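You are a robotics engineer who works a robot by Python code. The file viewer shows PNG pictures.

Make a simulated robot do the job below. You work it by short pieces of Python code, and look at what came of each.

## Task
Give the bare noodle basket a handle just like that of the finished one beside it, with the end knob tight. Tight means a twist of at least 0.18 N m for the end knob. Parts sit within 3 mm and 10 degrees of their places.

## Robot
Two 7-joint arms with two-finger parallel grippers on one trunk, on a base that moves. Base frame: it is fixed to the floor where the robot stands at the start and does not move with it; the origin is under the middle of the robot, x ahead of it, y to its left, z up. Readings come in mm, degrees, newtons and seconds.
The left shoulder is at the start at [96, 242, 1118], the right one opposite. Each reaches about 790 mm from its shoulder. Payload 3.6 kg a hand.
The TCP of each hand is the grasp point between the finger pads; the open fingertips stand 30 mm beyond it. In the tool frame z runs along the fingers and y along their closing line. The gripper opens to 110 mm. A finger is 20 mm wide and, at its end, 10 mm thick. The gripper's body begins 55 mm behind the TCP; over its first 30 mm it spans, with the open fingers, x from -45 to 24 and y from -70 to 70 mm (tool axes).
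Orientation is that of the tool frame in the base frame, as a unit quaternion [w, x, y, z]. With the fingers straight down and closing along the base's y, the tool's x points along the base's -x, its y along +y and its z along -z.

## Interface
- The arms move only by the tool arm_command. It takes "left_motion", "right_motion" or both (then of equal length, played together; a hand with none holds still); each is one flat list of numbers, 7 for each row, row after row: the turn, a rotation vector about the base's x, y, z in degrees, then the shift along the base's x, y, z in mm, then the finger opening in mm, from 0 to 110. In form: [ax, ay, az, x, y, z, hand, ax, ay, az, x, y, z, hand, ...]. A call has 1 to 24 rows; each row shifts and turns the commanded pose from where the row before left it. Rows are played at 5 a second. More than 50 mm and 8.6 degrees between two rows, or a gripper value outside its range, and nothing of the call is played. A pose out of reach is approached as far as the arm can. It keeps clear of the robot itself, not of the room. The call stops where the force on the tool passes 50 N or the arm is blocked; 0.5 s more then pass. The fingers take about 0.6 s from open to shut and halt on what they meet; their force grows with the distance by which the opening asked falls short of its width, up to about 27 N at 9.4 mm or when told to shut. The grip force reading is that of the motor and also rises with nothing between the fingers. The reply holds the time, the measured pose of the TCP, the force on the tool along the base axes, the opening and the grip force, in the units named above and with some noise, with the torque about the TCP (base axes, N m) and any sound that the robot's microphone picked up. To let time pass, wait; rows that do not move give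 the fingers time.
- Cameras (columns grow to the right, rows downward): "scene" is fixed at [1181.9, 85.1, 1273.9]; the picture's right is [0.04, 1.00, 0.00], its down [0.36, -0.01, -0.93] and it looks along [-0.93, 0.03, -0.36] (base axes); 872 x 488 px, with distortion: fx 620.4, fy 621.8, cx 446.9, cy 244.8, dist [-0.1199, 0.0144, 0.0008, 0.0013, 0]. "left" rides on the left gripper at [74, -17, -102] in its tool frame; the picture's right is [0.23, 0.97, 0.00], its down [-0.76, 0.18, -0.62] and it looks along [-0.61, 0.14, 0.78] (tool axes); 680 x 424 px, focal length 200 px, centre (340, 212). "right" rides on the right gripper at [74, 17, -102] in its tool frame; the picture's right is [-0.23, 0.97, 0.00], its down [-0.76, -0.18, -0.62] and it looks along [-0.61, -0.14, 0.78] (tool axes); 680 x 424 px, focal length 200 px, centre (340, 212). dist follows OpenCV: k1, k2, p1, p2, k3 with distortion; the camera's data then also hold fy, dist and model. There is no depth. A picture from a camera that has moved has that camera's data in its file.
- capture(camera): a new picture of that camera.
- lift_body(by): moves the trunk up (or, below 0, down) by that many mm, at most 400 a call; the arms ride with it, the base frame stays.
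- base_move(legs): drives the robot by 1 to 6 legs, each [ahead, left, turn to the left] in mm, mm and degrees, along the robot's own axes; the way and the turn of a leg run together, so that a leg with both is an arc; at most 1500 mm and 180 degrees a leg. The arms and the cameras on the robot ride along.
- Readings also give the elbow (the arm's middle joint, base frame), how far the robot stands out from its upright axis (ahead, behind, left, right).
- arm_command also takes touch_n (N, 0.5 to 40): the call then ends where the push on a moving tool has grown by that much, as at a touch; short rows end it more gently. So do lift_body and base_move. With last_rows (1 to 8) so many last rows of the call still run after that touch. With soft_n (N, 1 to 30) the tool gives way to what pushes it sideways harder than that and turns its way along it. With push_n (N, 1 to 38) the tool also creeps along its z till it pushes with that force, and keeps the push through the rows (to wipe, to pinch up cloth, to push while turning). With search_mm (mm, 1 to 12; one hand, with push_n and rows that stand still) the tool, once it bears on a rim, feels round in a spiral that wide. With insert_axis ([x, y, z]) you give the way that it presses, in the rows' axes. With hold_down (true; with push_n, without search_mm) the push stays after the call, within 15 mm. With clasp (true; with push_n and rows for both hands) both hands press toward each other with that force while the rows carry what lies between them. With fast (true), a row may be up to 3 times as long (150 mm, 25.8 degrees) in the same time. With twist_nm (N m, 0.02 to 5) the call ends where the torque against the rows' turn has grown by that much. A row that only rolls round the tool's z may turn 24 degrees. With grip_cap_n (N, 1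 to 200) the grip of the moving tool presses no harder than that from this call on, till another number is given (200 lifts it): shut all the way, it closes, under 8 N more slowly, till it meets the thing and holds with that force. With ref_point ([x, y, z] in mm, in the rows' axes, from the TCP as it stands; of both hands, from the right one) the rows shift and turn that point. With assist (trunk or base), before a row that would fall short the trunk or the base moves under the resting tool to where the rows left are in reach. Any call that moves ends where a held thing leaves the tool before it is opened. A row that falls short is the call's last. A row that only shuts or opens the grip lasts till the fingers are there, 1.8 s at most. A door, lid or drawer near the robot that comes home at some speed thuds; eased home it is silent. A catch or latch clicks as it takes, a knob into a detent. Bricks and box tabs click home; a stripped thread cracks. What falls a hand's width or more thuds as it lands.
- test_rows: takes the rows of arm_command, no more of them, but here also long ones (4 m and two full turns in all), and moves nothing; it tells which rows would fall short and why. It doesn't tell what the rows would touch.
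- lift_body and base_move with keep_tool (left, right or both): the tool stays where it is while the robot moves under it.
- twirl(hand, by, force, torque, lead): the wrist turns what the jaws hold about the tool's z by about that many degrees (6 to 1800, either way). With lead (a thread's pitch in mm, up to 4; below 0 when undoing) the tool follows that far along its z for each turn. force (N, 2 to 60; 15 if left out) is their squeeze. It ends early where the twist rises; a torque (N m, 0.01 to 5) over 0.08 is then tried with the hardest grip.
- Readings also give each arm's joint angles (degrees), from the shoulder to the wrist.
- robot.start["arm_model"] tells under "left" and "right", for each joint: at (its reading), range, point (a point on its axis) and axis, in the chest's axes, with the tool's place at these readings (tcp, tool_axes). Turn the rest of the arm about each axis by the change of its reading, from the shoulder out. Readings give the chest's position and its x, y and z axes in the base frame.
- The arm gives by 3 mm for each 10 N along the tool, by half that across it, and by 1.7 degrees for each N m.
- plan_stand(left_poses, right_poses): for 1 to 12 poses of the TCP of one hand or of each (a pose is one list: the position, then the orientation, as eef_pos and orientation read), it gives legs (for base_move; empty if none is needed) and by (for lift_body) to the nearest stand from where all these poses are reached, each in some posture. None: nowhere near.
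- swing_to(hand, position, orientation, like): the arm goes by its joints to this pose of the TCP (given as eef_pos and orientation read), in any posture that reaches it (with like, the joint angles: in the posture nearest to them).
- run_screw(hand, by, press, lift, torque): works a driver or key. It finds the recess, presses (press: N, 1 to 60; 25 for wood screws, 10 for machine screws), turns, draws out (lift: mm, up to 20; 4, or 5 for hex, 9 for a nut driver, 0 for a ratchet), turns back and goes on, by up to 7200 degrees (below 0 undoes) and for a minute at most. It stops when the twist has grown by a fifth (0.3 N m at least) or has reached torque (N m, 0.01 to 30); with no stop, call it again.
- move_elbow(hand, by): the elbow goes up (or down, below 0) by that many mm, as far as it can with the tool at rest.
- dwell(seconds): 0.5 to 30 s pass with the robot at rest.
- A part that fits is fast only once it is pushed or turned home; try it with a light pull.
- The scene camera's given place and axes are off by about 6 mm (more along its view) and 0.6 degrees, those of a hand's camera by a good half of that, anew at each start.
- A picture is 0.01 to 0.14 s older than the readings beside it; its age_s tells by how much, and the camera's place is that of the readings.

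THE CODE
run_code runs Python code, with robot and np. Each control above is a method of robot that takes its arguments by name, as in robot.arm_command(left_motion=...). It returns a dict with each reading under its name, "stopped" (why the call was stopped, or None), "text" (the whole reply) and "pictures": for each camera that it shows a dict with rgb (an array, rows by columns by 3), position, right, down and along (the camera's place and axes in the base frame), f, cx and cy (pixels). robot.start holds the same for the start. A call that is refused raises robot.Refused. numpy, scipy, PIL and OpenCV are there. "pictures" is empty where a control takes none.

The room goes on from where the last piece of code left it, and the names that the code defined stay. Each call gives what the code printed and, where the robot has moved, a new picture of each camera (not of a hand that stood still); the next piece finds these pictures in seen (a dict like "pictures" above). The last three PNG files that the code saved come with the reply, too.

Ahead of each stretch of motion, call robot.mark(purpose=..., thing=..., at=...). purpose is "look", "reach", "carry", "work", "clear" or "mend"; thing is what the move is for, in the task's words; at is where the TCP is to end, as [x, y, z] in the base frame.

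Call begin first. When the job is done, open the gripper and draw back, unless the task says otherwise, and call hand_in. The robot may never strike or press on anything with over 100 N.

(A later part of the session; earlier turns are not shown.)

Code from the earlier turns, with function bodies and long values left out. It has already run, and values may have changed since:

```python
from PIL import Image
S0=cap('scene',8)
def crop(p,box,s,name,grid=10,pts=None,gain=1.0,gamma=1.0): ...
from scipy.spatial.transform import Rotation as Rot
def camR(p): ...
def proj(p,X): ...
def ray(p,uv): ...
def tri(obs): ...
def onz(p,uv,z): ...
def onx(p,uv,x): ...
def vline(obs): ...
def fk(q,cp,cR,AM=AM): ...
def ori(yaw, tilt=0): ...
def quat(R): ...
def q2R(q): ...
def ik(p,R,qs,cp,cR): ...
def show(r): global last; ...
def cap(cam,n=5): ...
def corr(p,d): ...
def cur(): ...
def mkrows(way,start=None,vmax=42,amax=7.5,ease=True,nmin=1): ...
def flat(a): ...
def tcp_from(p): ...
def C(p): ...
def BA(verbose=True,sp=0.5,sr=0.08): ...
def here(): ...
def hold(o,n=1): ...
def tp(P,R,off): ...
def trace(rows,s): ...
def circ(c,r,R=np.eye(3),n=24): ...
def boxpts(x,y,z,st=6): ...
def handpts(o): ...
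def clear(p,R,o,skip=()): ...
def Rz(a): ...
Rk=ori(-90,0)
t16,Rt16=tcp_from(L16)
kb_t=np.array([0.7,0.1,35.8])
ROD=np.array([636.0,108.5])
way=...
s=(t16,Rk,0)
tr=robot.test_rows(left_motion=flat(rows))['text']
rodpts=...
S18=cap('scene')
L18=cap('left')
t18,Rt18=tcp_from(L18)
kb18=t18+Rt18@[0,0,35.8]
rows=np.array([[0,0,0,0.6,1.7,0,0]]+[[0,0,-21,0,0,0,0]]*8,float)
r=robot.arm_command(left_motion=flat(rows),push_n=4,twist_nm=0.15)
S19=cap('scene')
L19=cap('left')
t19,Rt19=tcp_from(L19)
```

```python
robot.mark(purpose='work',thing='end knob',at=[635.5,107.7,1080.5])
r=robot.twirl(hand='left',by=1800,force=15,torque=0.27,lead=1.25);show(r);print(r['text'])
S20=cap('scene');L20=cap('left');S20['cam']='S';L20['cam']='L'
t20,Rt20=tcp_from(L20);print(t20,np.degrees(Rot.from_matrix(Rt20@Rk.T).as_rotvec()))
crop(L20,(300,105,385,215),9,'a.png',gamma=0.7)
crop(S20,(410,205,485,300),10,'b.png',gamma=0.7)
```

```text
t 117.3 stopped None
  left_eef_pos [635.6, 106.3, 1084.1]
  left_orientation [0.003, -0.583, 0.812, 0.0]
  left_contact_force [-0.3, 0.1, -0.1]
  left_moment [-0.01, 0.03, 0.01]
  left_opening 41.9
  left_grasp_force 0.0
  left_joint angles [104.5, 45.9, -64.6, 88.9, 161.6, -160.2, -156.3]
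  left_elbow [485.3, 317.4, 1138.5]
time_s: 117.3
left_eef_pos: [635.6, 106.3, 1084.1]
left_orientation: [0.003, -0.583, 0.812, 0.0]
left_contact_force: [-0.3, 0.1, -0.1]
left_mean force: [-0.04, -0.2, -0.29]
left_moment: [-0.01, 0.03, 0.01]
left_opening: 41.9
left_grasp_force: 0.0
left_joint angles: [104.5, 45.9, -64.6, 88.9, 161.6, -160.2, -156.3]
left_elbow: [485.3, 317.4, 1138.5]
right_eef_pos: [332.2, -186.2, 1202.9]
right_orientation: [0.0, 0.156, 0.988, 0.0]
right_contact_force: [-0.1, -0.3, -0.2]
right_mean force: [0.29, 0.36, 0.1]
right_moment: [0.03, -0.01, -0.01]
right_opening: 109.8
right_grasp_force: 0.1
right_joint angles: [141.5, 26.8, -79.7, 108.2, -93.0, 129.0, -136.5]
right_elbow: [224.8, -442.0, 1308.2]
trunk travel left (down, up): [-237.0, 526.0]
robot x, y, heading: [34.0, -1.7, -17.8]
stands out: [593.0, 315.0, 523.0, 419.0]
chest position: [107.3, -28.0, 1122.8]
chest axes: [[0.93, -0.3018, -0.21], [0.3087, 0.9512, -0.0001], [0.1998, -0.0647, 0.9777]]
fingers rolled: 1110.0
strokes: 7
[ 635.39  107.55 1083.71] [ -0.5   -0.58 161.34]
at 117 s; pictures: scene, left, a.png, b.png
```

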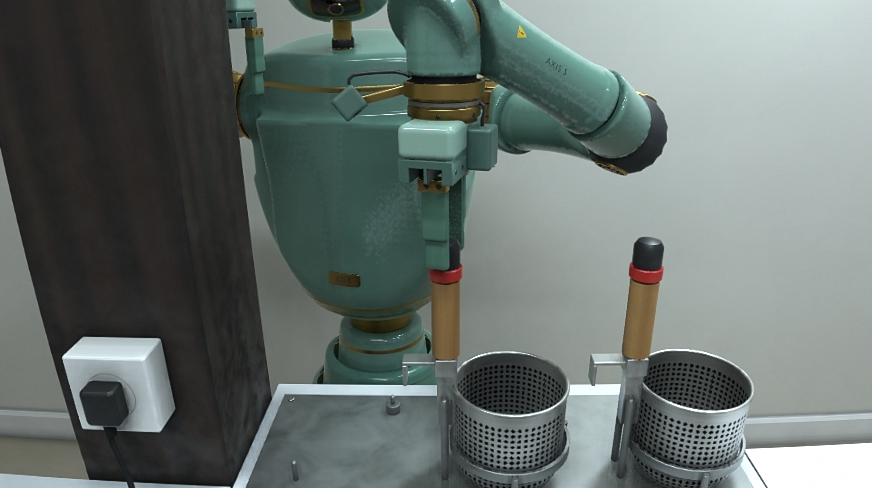

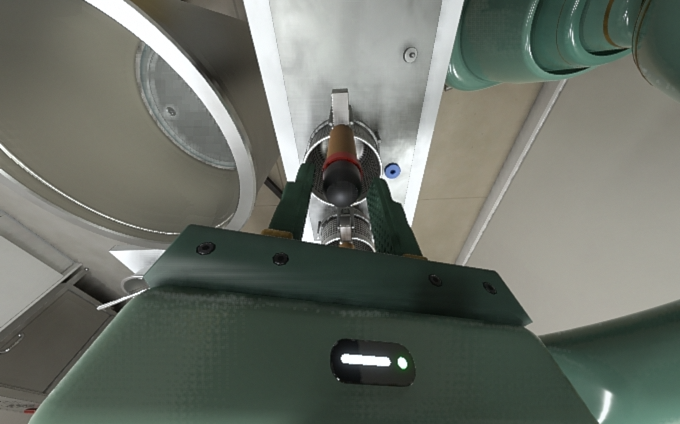

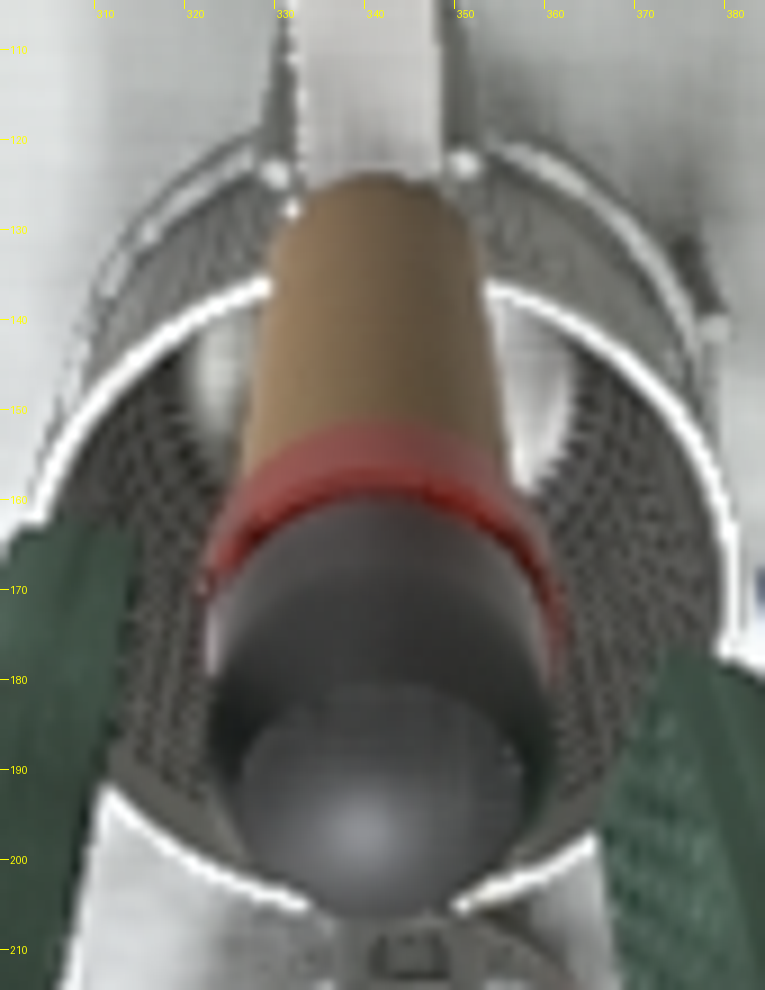

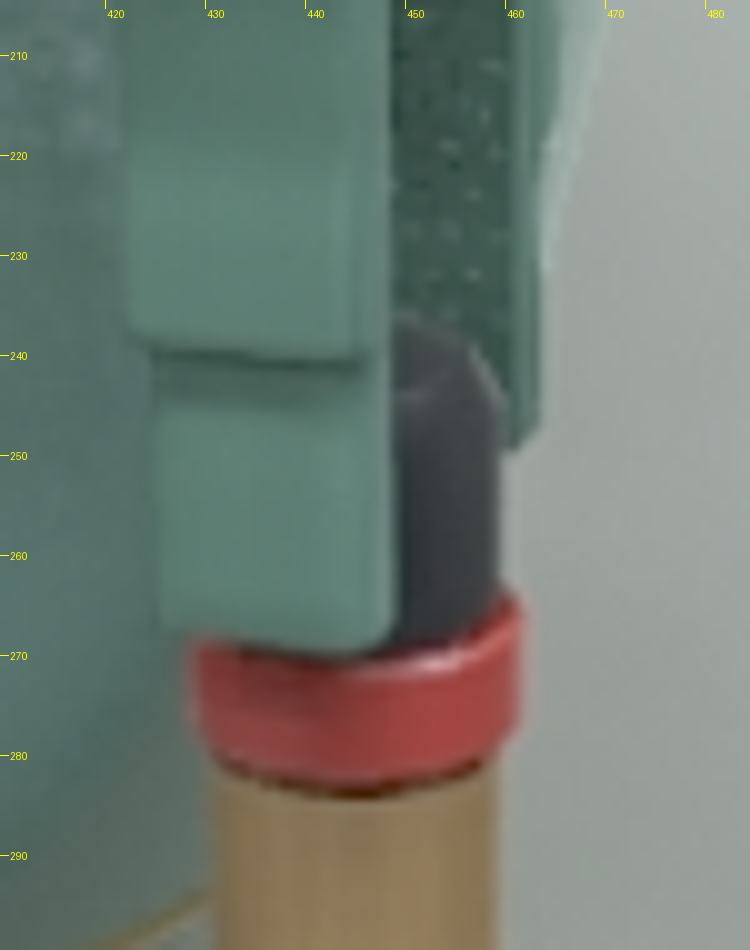

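```python
print([k for k in r if not k.startswith(('left','right'))])
robot.mark(purpose='work',thing='end knob',at=[635.5,107.5,1082.5])
r=robot.twirl(hand='left',by=720,force=15,torque=0.27,lead=1.25);show(r);print(r['text'])
S21=cap('scene');L21=cap('left');S21['cam']='S';L21['cam']='L'
t21,Rt21=tcp_from(L21);print(t21,np.degrees(Rot.from_matrix(Rt21@Rk.T).as_rotvec()))
crop(L21,(300,105,385,215),9,'a.png',gamma=0.7)
crop(S21,(410,205,485,300),10,'b.png',gamma=0.7)
```

```text
['stopped', 'text', 'time_s', 'trunk travel left (down, up)', 'robot x, y, heading', 'stands out', 'chest position', 'chest axes', 'fingers rolled', 'strokes', 'pictures']
t 148.0 stopped the twist at the wrist rose to the torque asked for
  left_eef_pos [635.9, 105.8, 1084.0]
  left_orientation [-0.003, 0.992, 0.125, 0.0]
  left_contact_force [0.7, 0.1, 0.0]
  left_moment [0.0, -0.01, 0.02]
  left_opening 42.1
  left_grasp_force 0.1
  left_joint angles [123.9, 48.1, -93.8, 88.5, 150.7, -129.2, -59.7]
  left_elbow [468.5, 330.0, 1205.1]
time_s: 148.0
left_eef_pos: [635.9, 105.8, 1084.0]
left_orientation: [-0.003, 0.992, 0.125, 0.0]
left_contact_force: [0.7, 0.1, 0.0]
left_mean force: [-0.12, 0.07, -0.25]
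left_moment: [0.0, -0.01, 0.02]
left_opening: 42.1
left_grasp_force: 0.1
left_joint angles: [123.9, 48.1, -93.8, 88.5, 150.7, -129.2, -59.7]
left_elbow: [468.5, 330.0, 1205.1]
right_eef_pos: [332.2, -186.2, 1202.9]
right_orientation: [0.0, 0.156, 0.988, 0.0]
right_contact_force: [-0.4, 0.4, -0.7]
right_mean force: [-0.37, 0.19, 0.12]
right_moment: [-0.02, -0.01, -0.02]
right_opening: 109.8
right_grasp_force: 0.0
right_joint angles: [141.5, 26.8, -79.7, 108.2, -93.0, 129.0, -136.5]
right_elbow: [224.8, -442.0, 1308.2]
trunk travel left (down, up): [-237.0, 526.0]
robot x, y, heading: [34.0, -1.7, -17.8]
stands out: [615.0, 315.0, 522.0, 419.0]
chest position: [107.3, -28.0, 1122.8]
chest axes: [[0.93, -0.3018, -0.21], [0.3087, 0.9512, -0.0001], [0.1997, -0.0647, 0.9777]]
fingers rolled: 210.0
strokes: 4
stopped: the twist at the wrist rose to the torque asked for
[ 637.15  106.44 1083.85] [  0.17   0.27 -75.69]
at 148 s; pictures: scene, left, a.png, b.png
```

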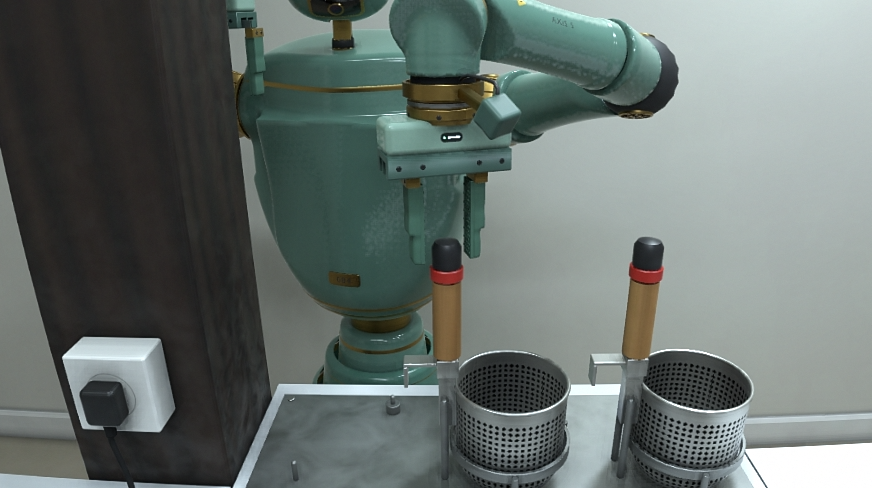

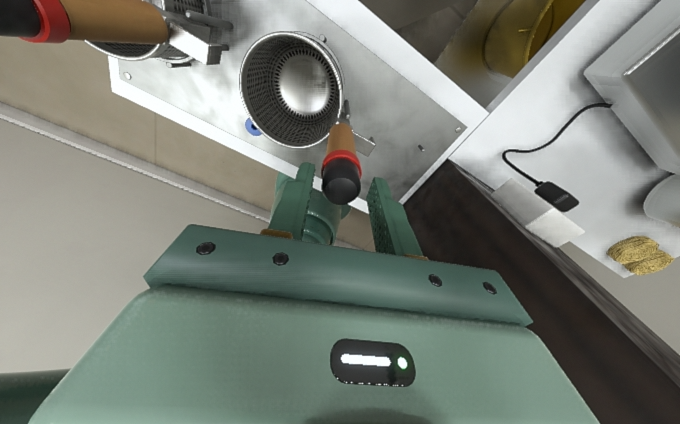

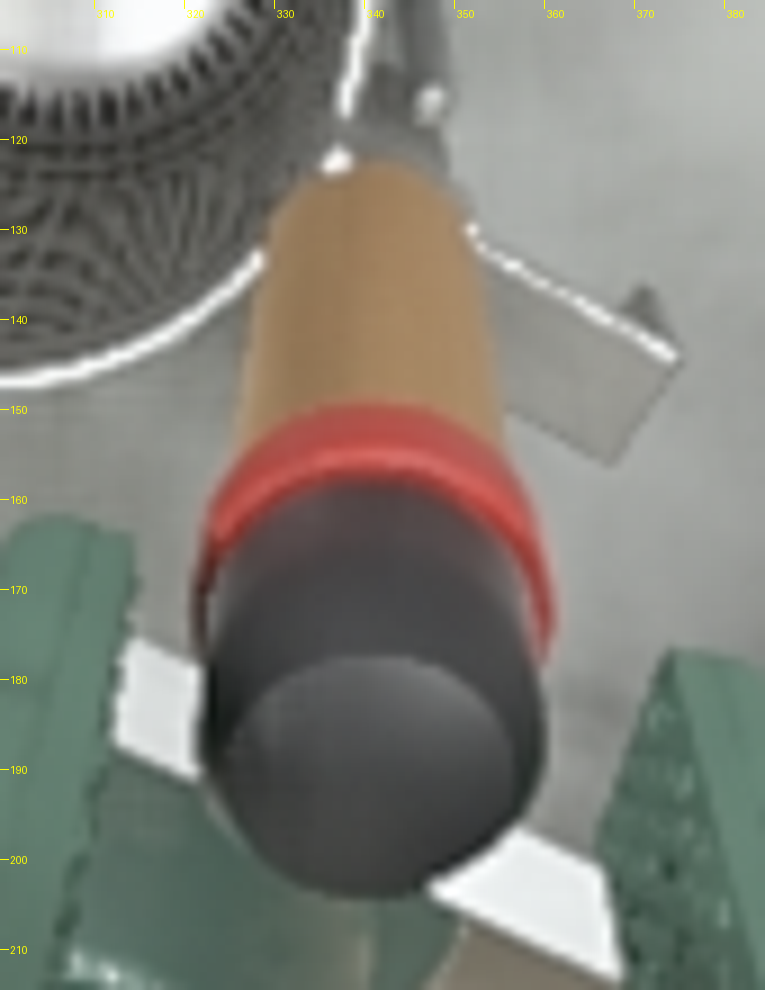

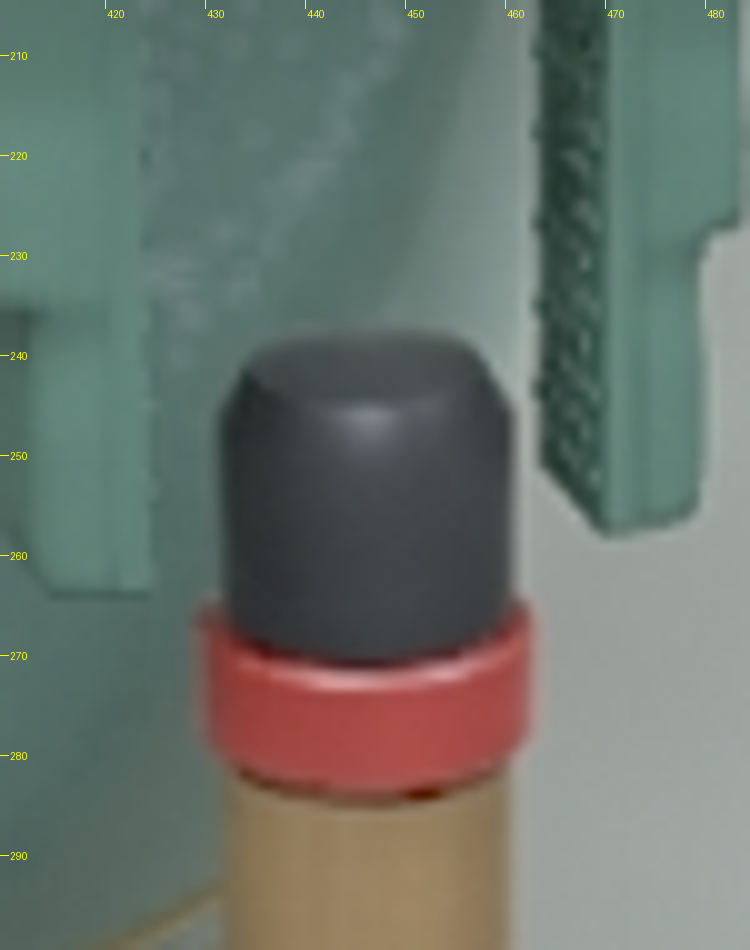

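```python
s=(t21,Rt21,42)
way=[(t21+[0,0,45],Rt21,70),(np.array([520,150,1160.]),Rt21,100)]
rows=mkrows(way,start=s,vmax=36)
tr=robot.test_rows(left_motion=flat(rows))['text'];print(tr)
robot.mark(purpose='clear',thing='end knob',at=[520,150,1160])
r=robot.arm_command(left_motion=flat(rows));show(r)
S22=cap('scene',8);L22=cap('left');S22['cam']='S';L22['cam']='L';R22=cap('right')
crop(S22,(390,225,700,420),4,'a.png',grid=20)
crop(R22,(500,60,680,240),6,'b.png',grid=20)
a=np.abs(S22['rgb']-S0['rgb']).max(2);Image.fromarray(np.clip(a*3,0,255).astype(np.uint8)).save('c.png')
print('new knob top',onx(C(S22),(446.3,241.2),637.3),'finished',onx(C(S22),(648.5,240.5),644.4))
```

```text
left hand would fall short: row 5, 6, 7 (row 5: joint 5 at its end (1 is at the shoulder); short by 12.0 mm and 0.0 degrees; another posture of the arm reaches the last pose; with assist the robot looks for a place from which the rows are in reach)
t 149.5 stopped None
  left_eef_pos [590.1, 123.4, 1152.9]
  left_orientation [-0.001, 0.992, 0.127, 0.003]
  left_contact_force [0.6, 0.1, -0.1]
  left_moment [-0.01, 0.05, 0.02]
  left_opening 89.7
  left_grasp_force 0.0
  left_joint angles [148.3, 48.8, -113.6, 93.4, 163.8, -126.1, -61.9]
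  left_elbow [422.8, 349.2, 1274.3]
new knob top [ 637.3   109.05 1069.55] finished [ 644.4   298.06 1069.57]
at 149 s; pictures: scene, left, a.png, b.png, c.png
```

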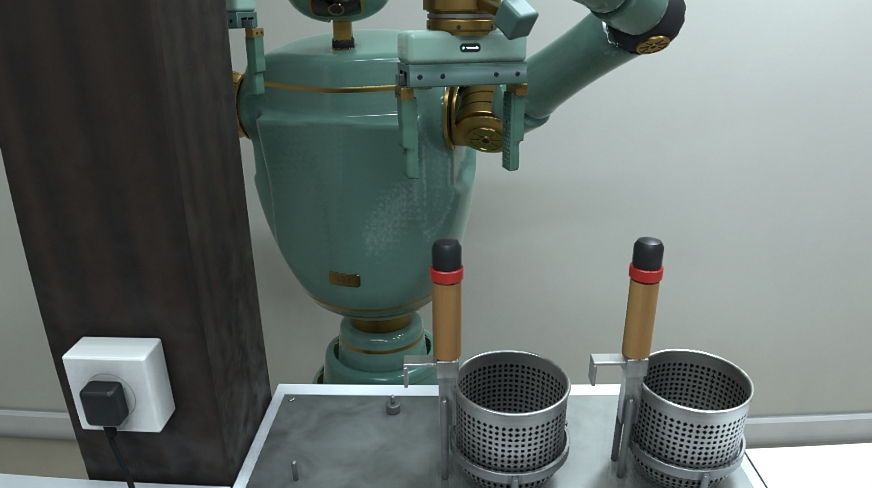

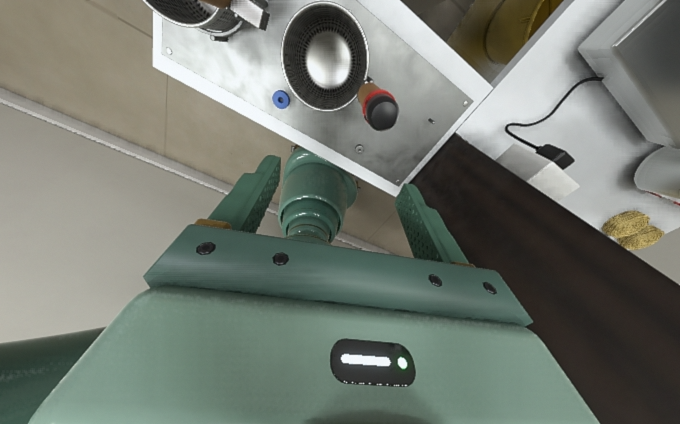

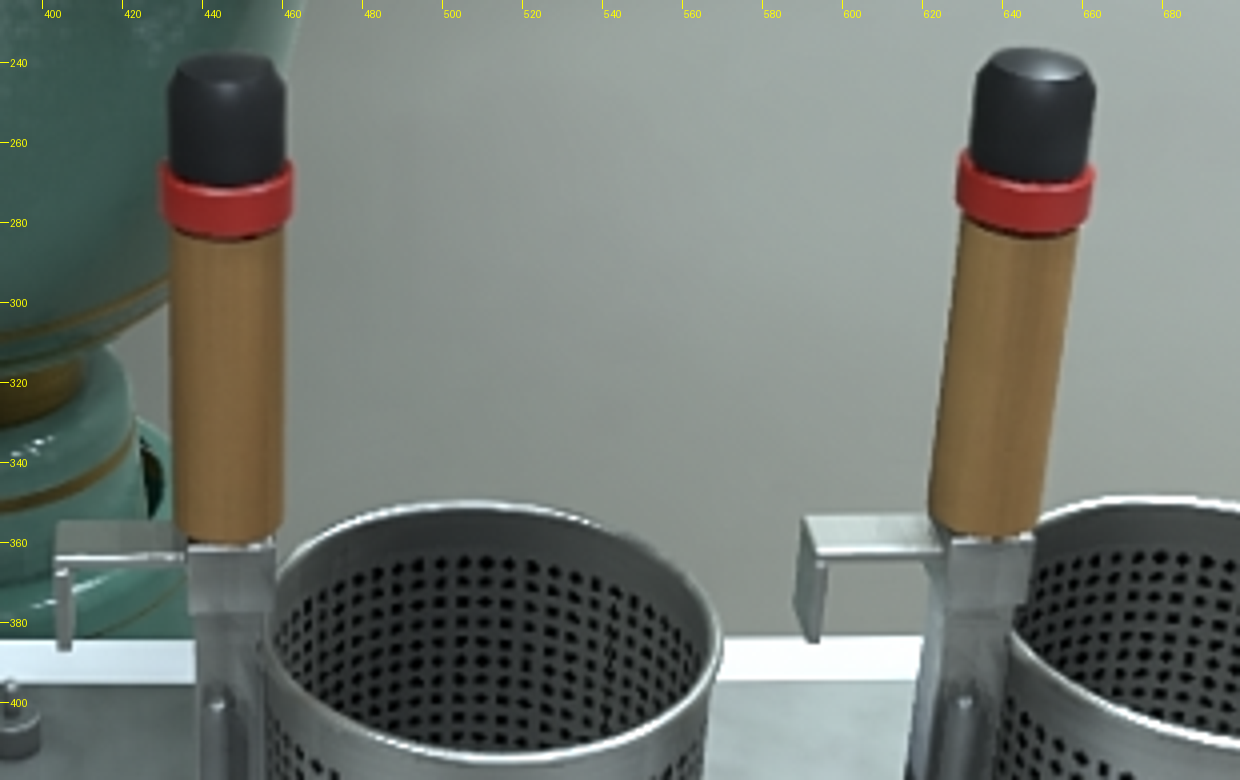

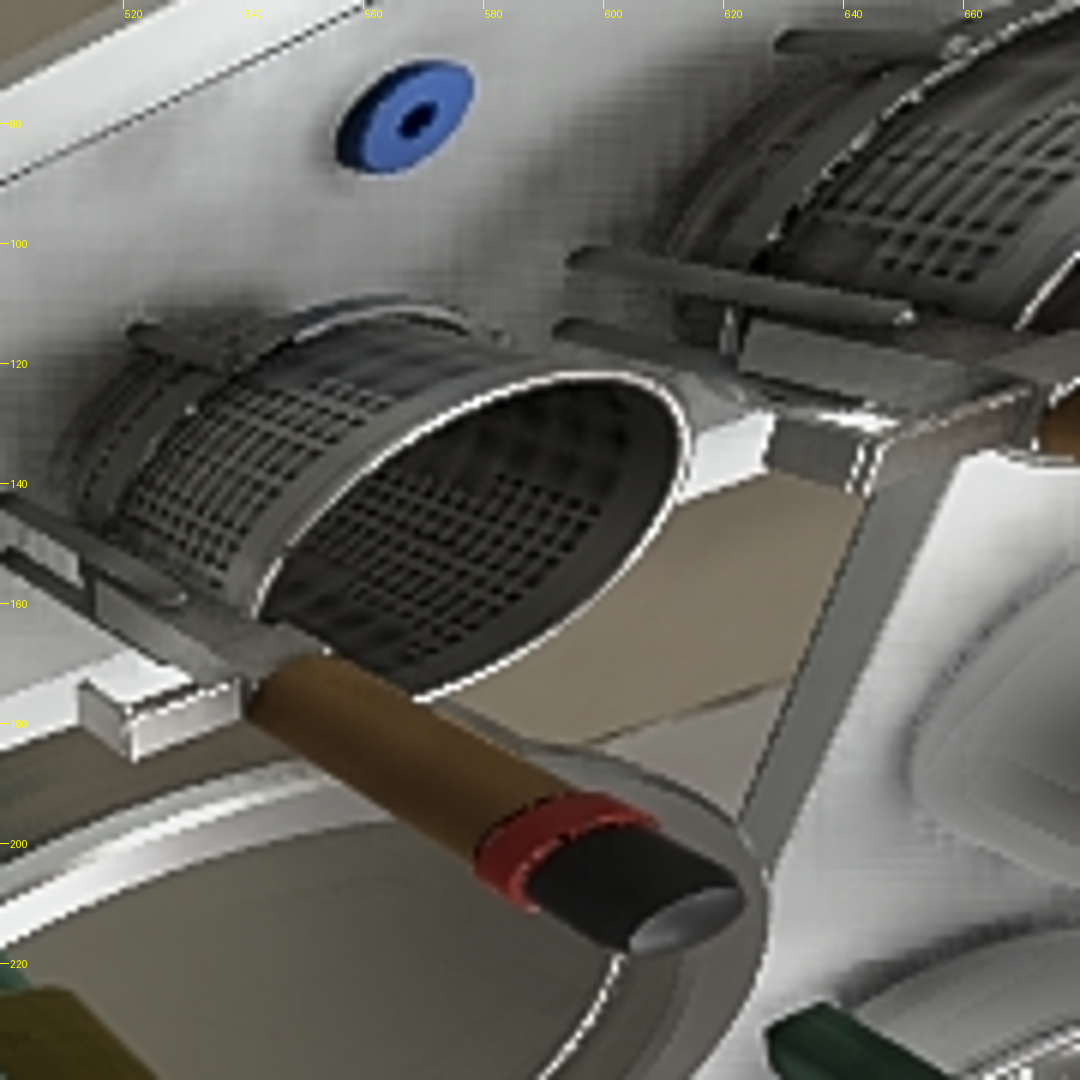

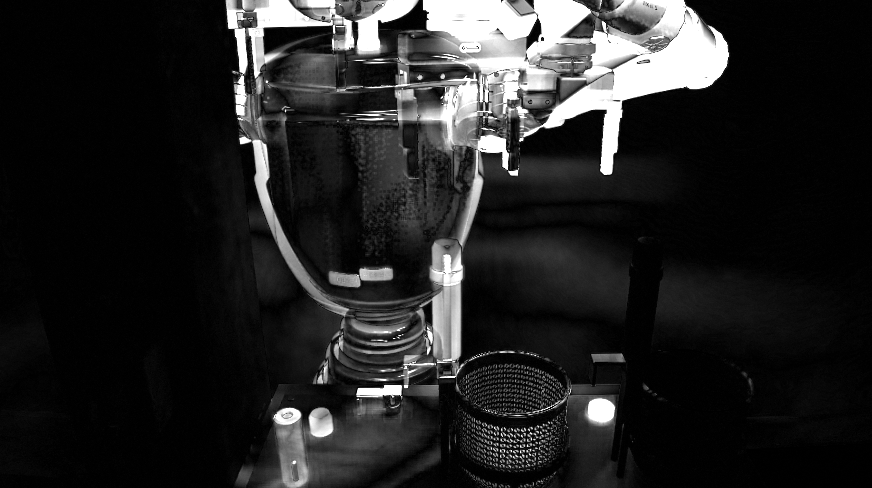

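Request:
hand_in()

```text
Handed in.
```

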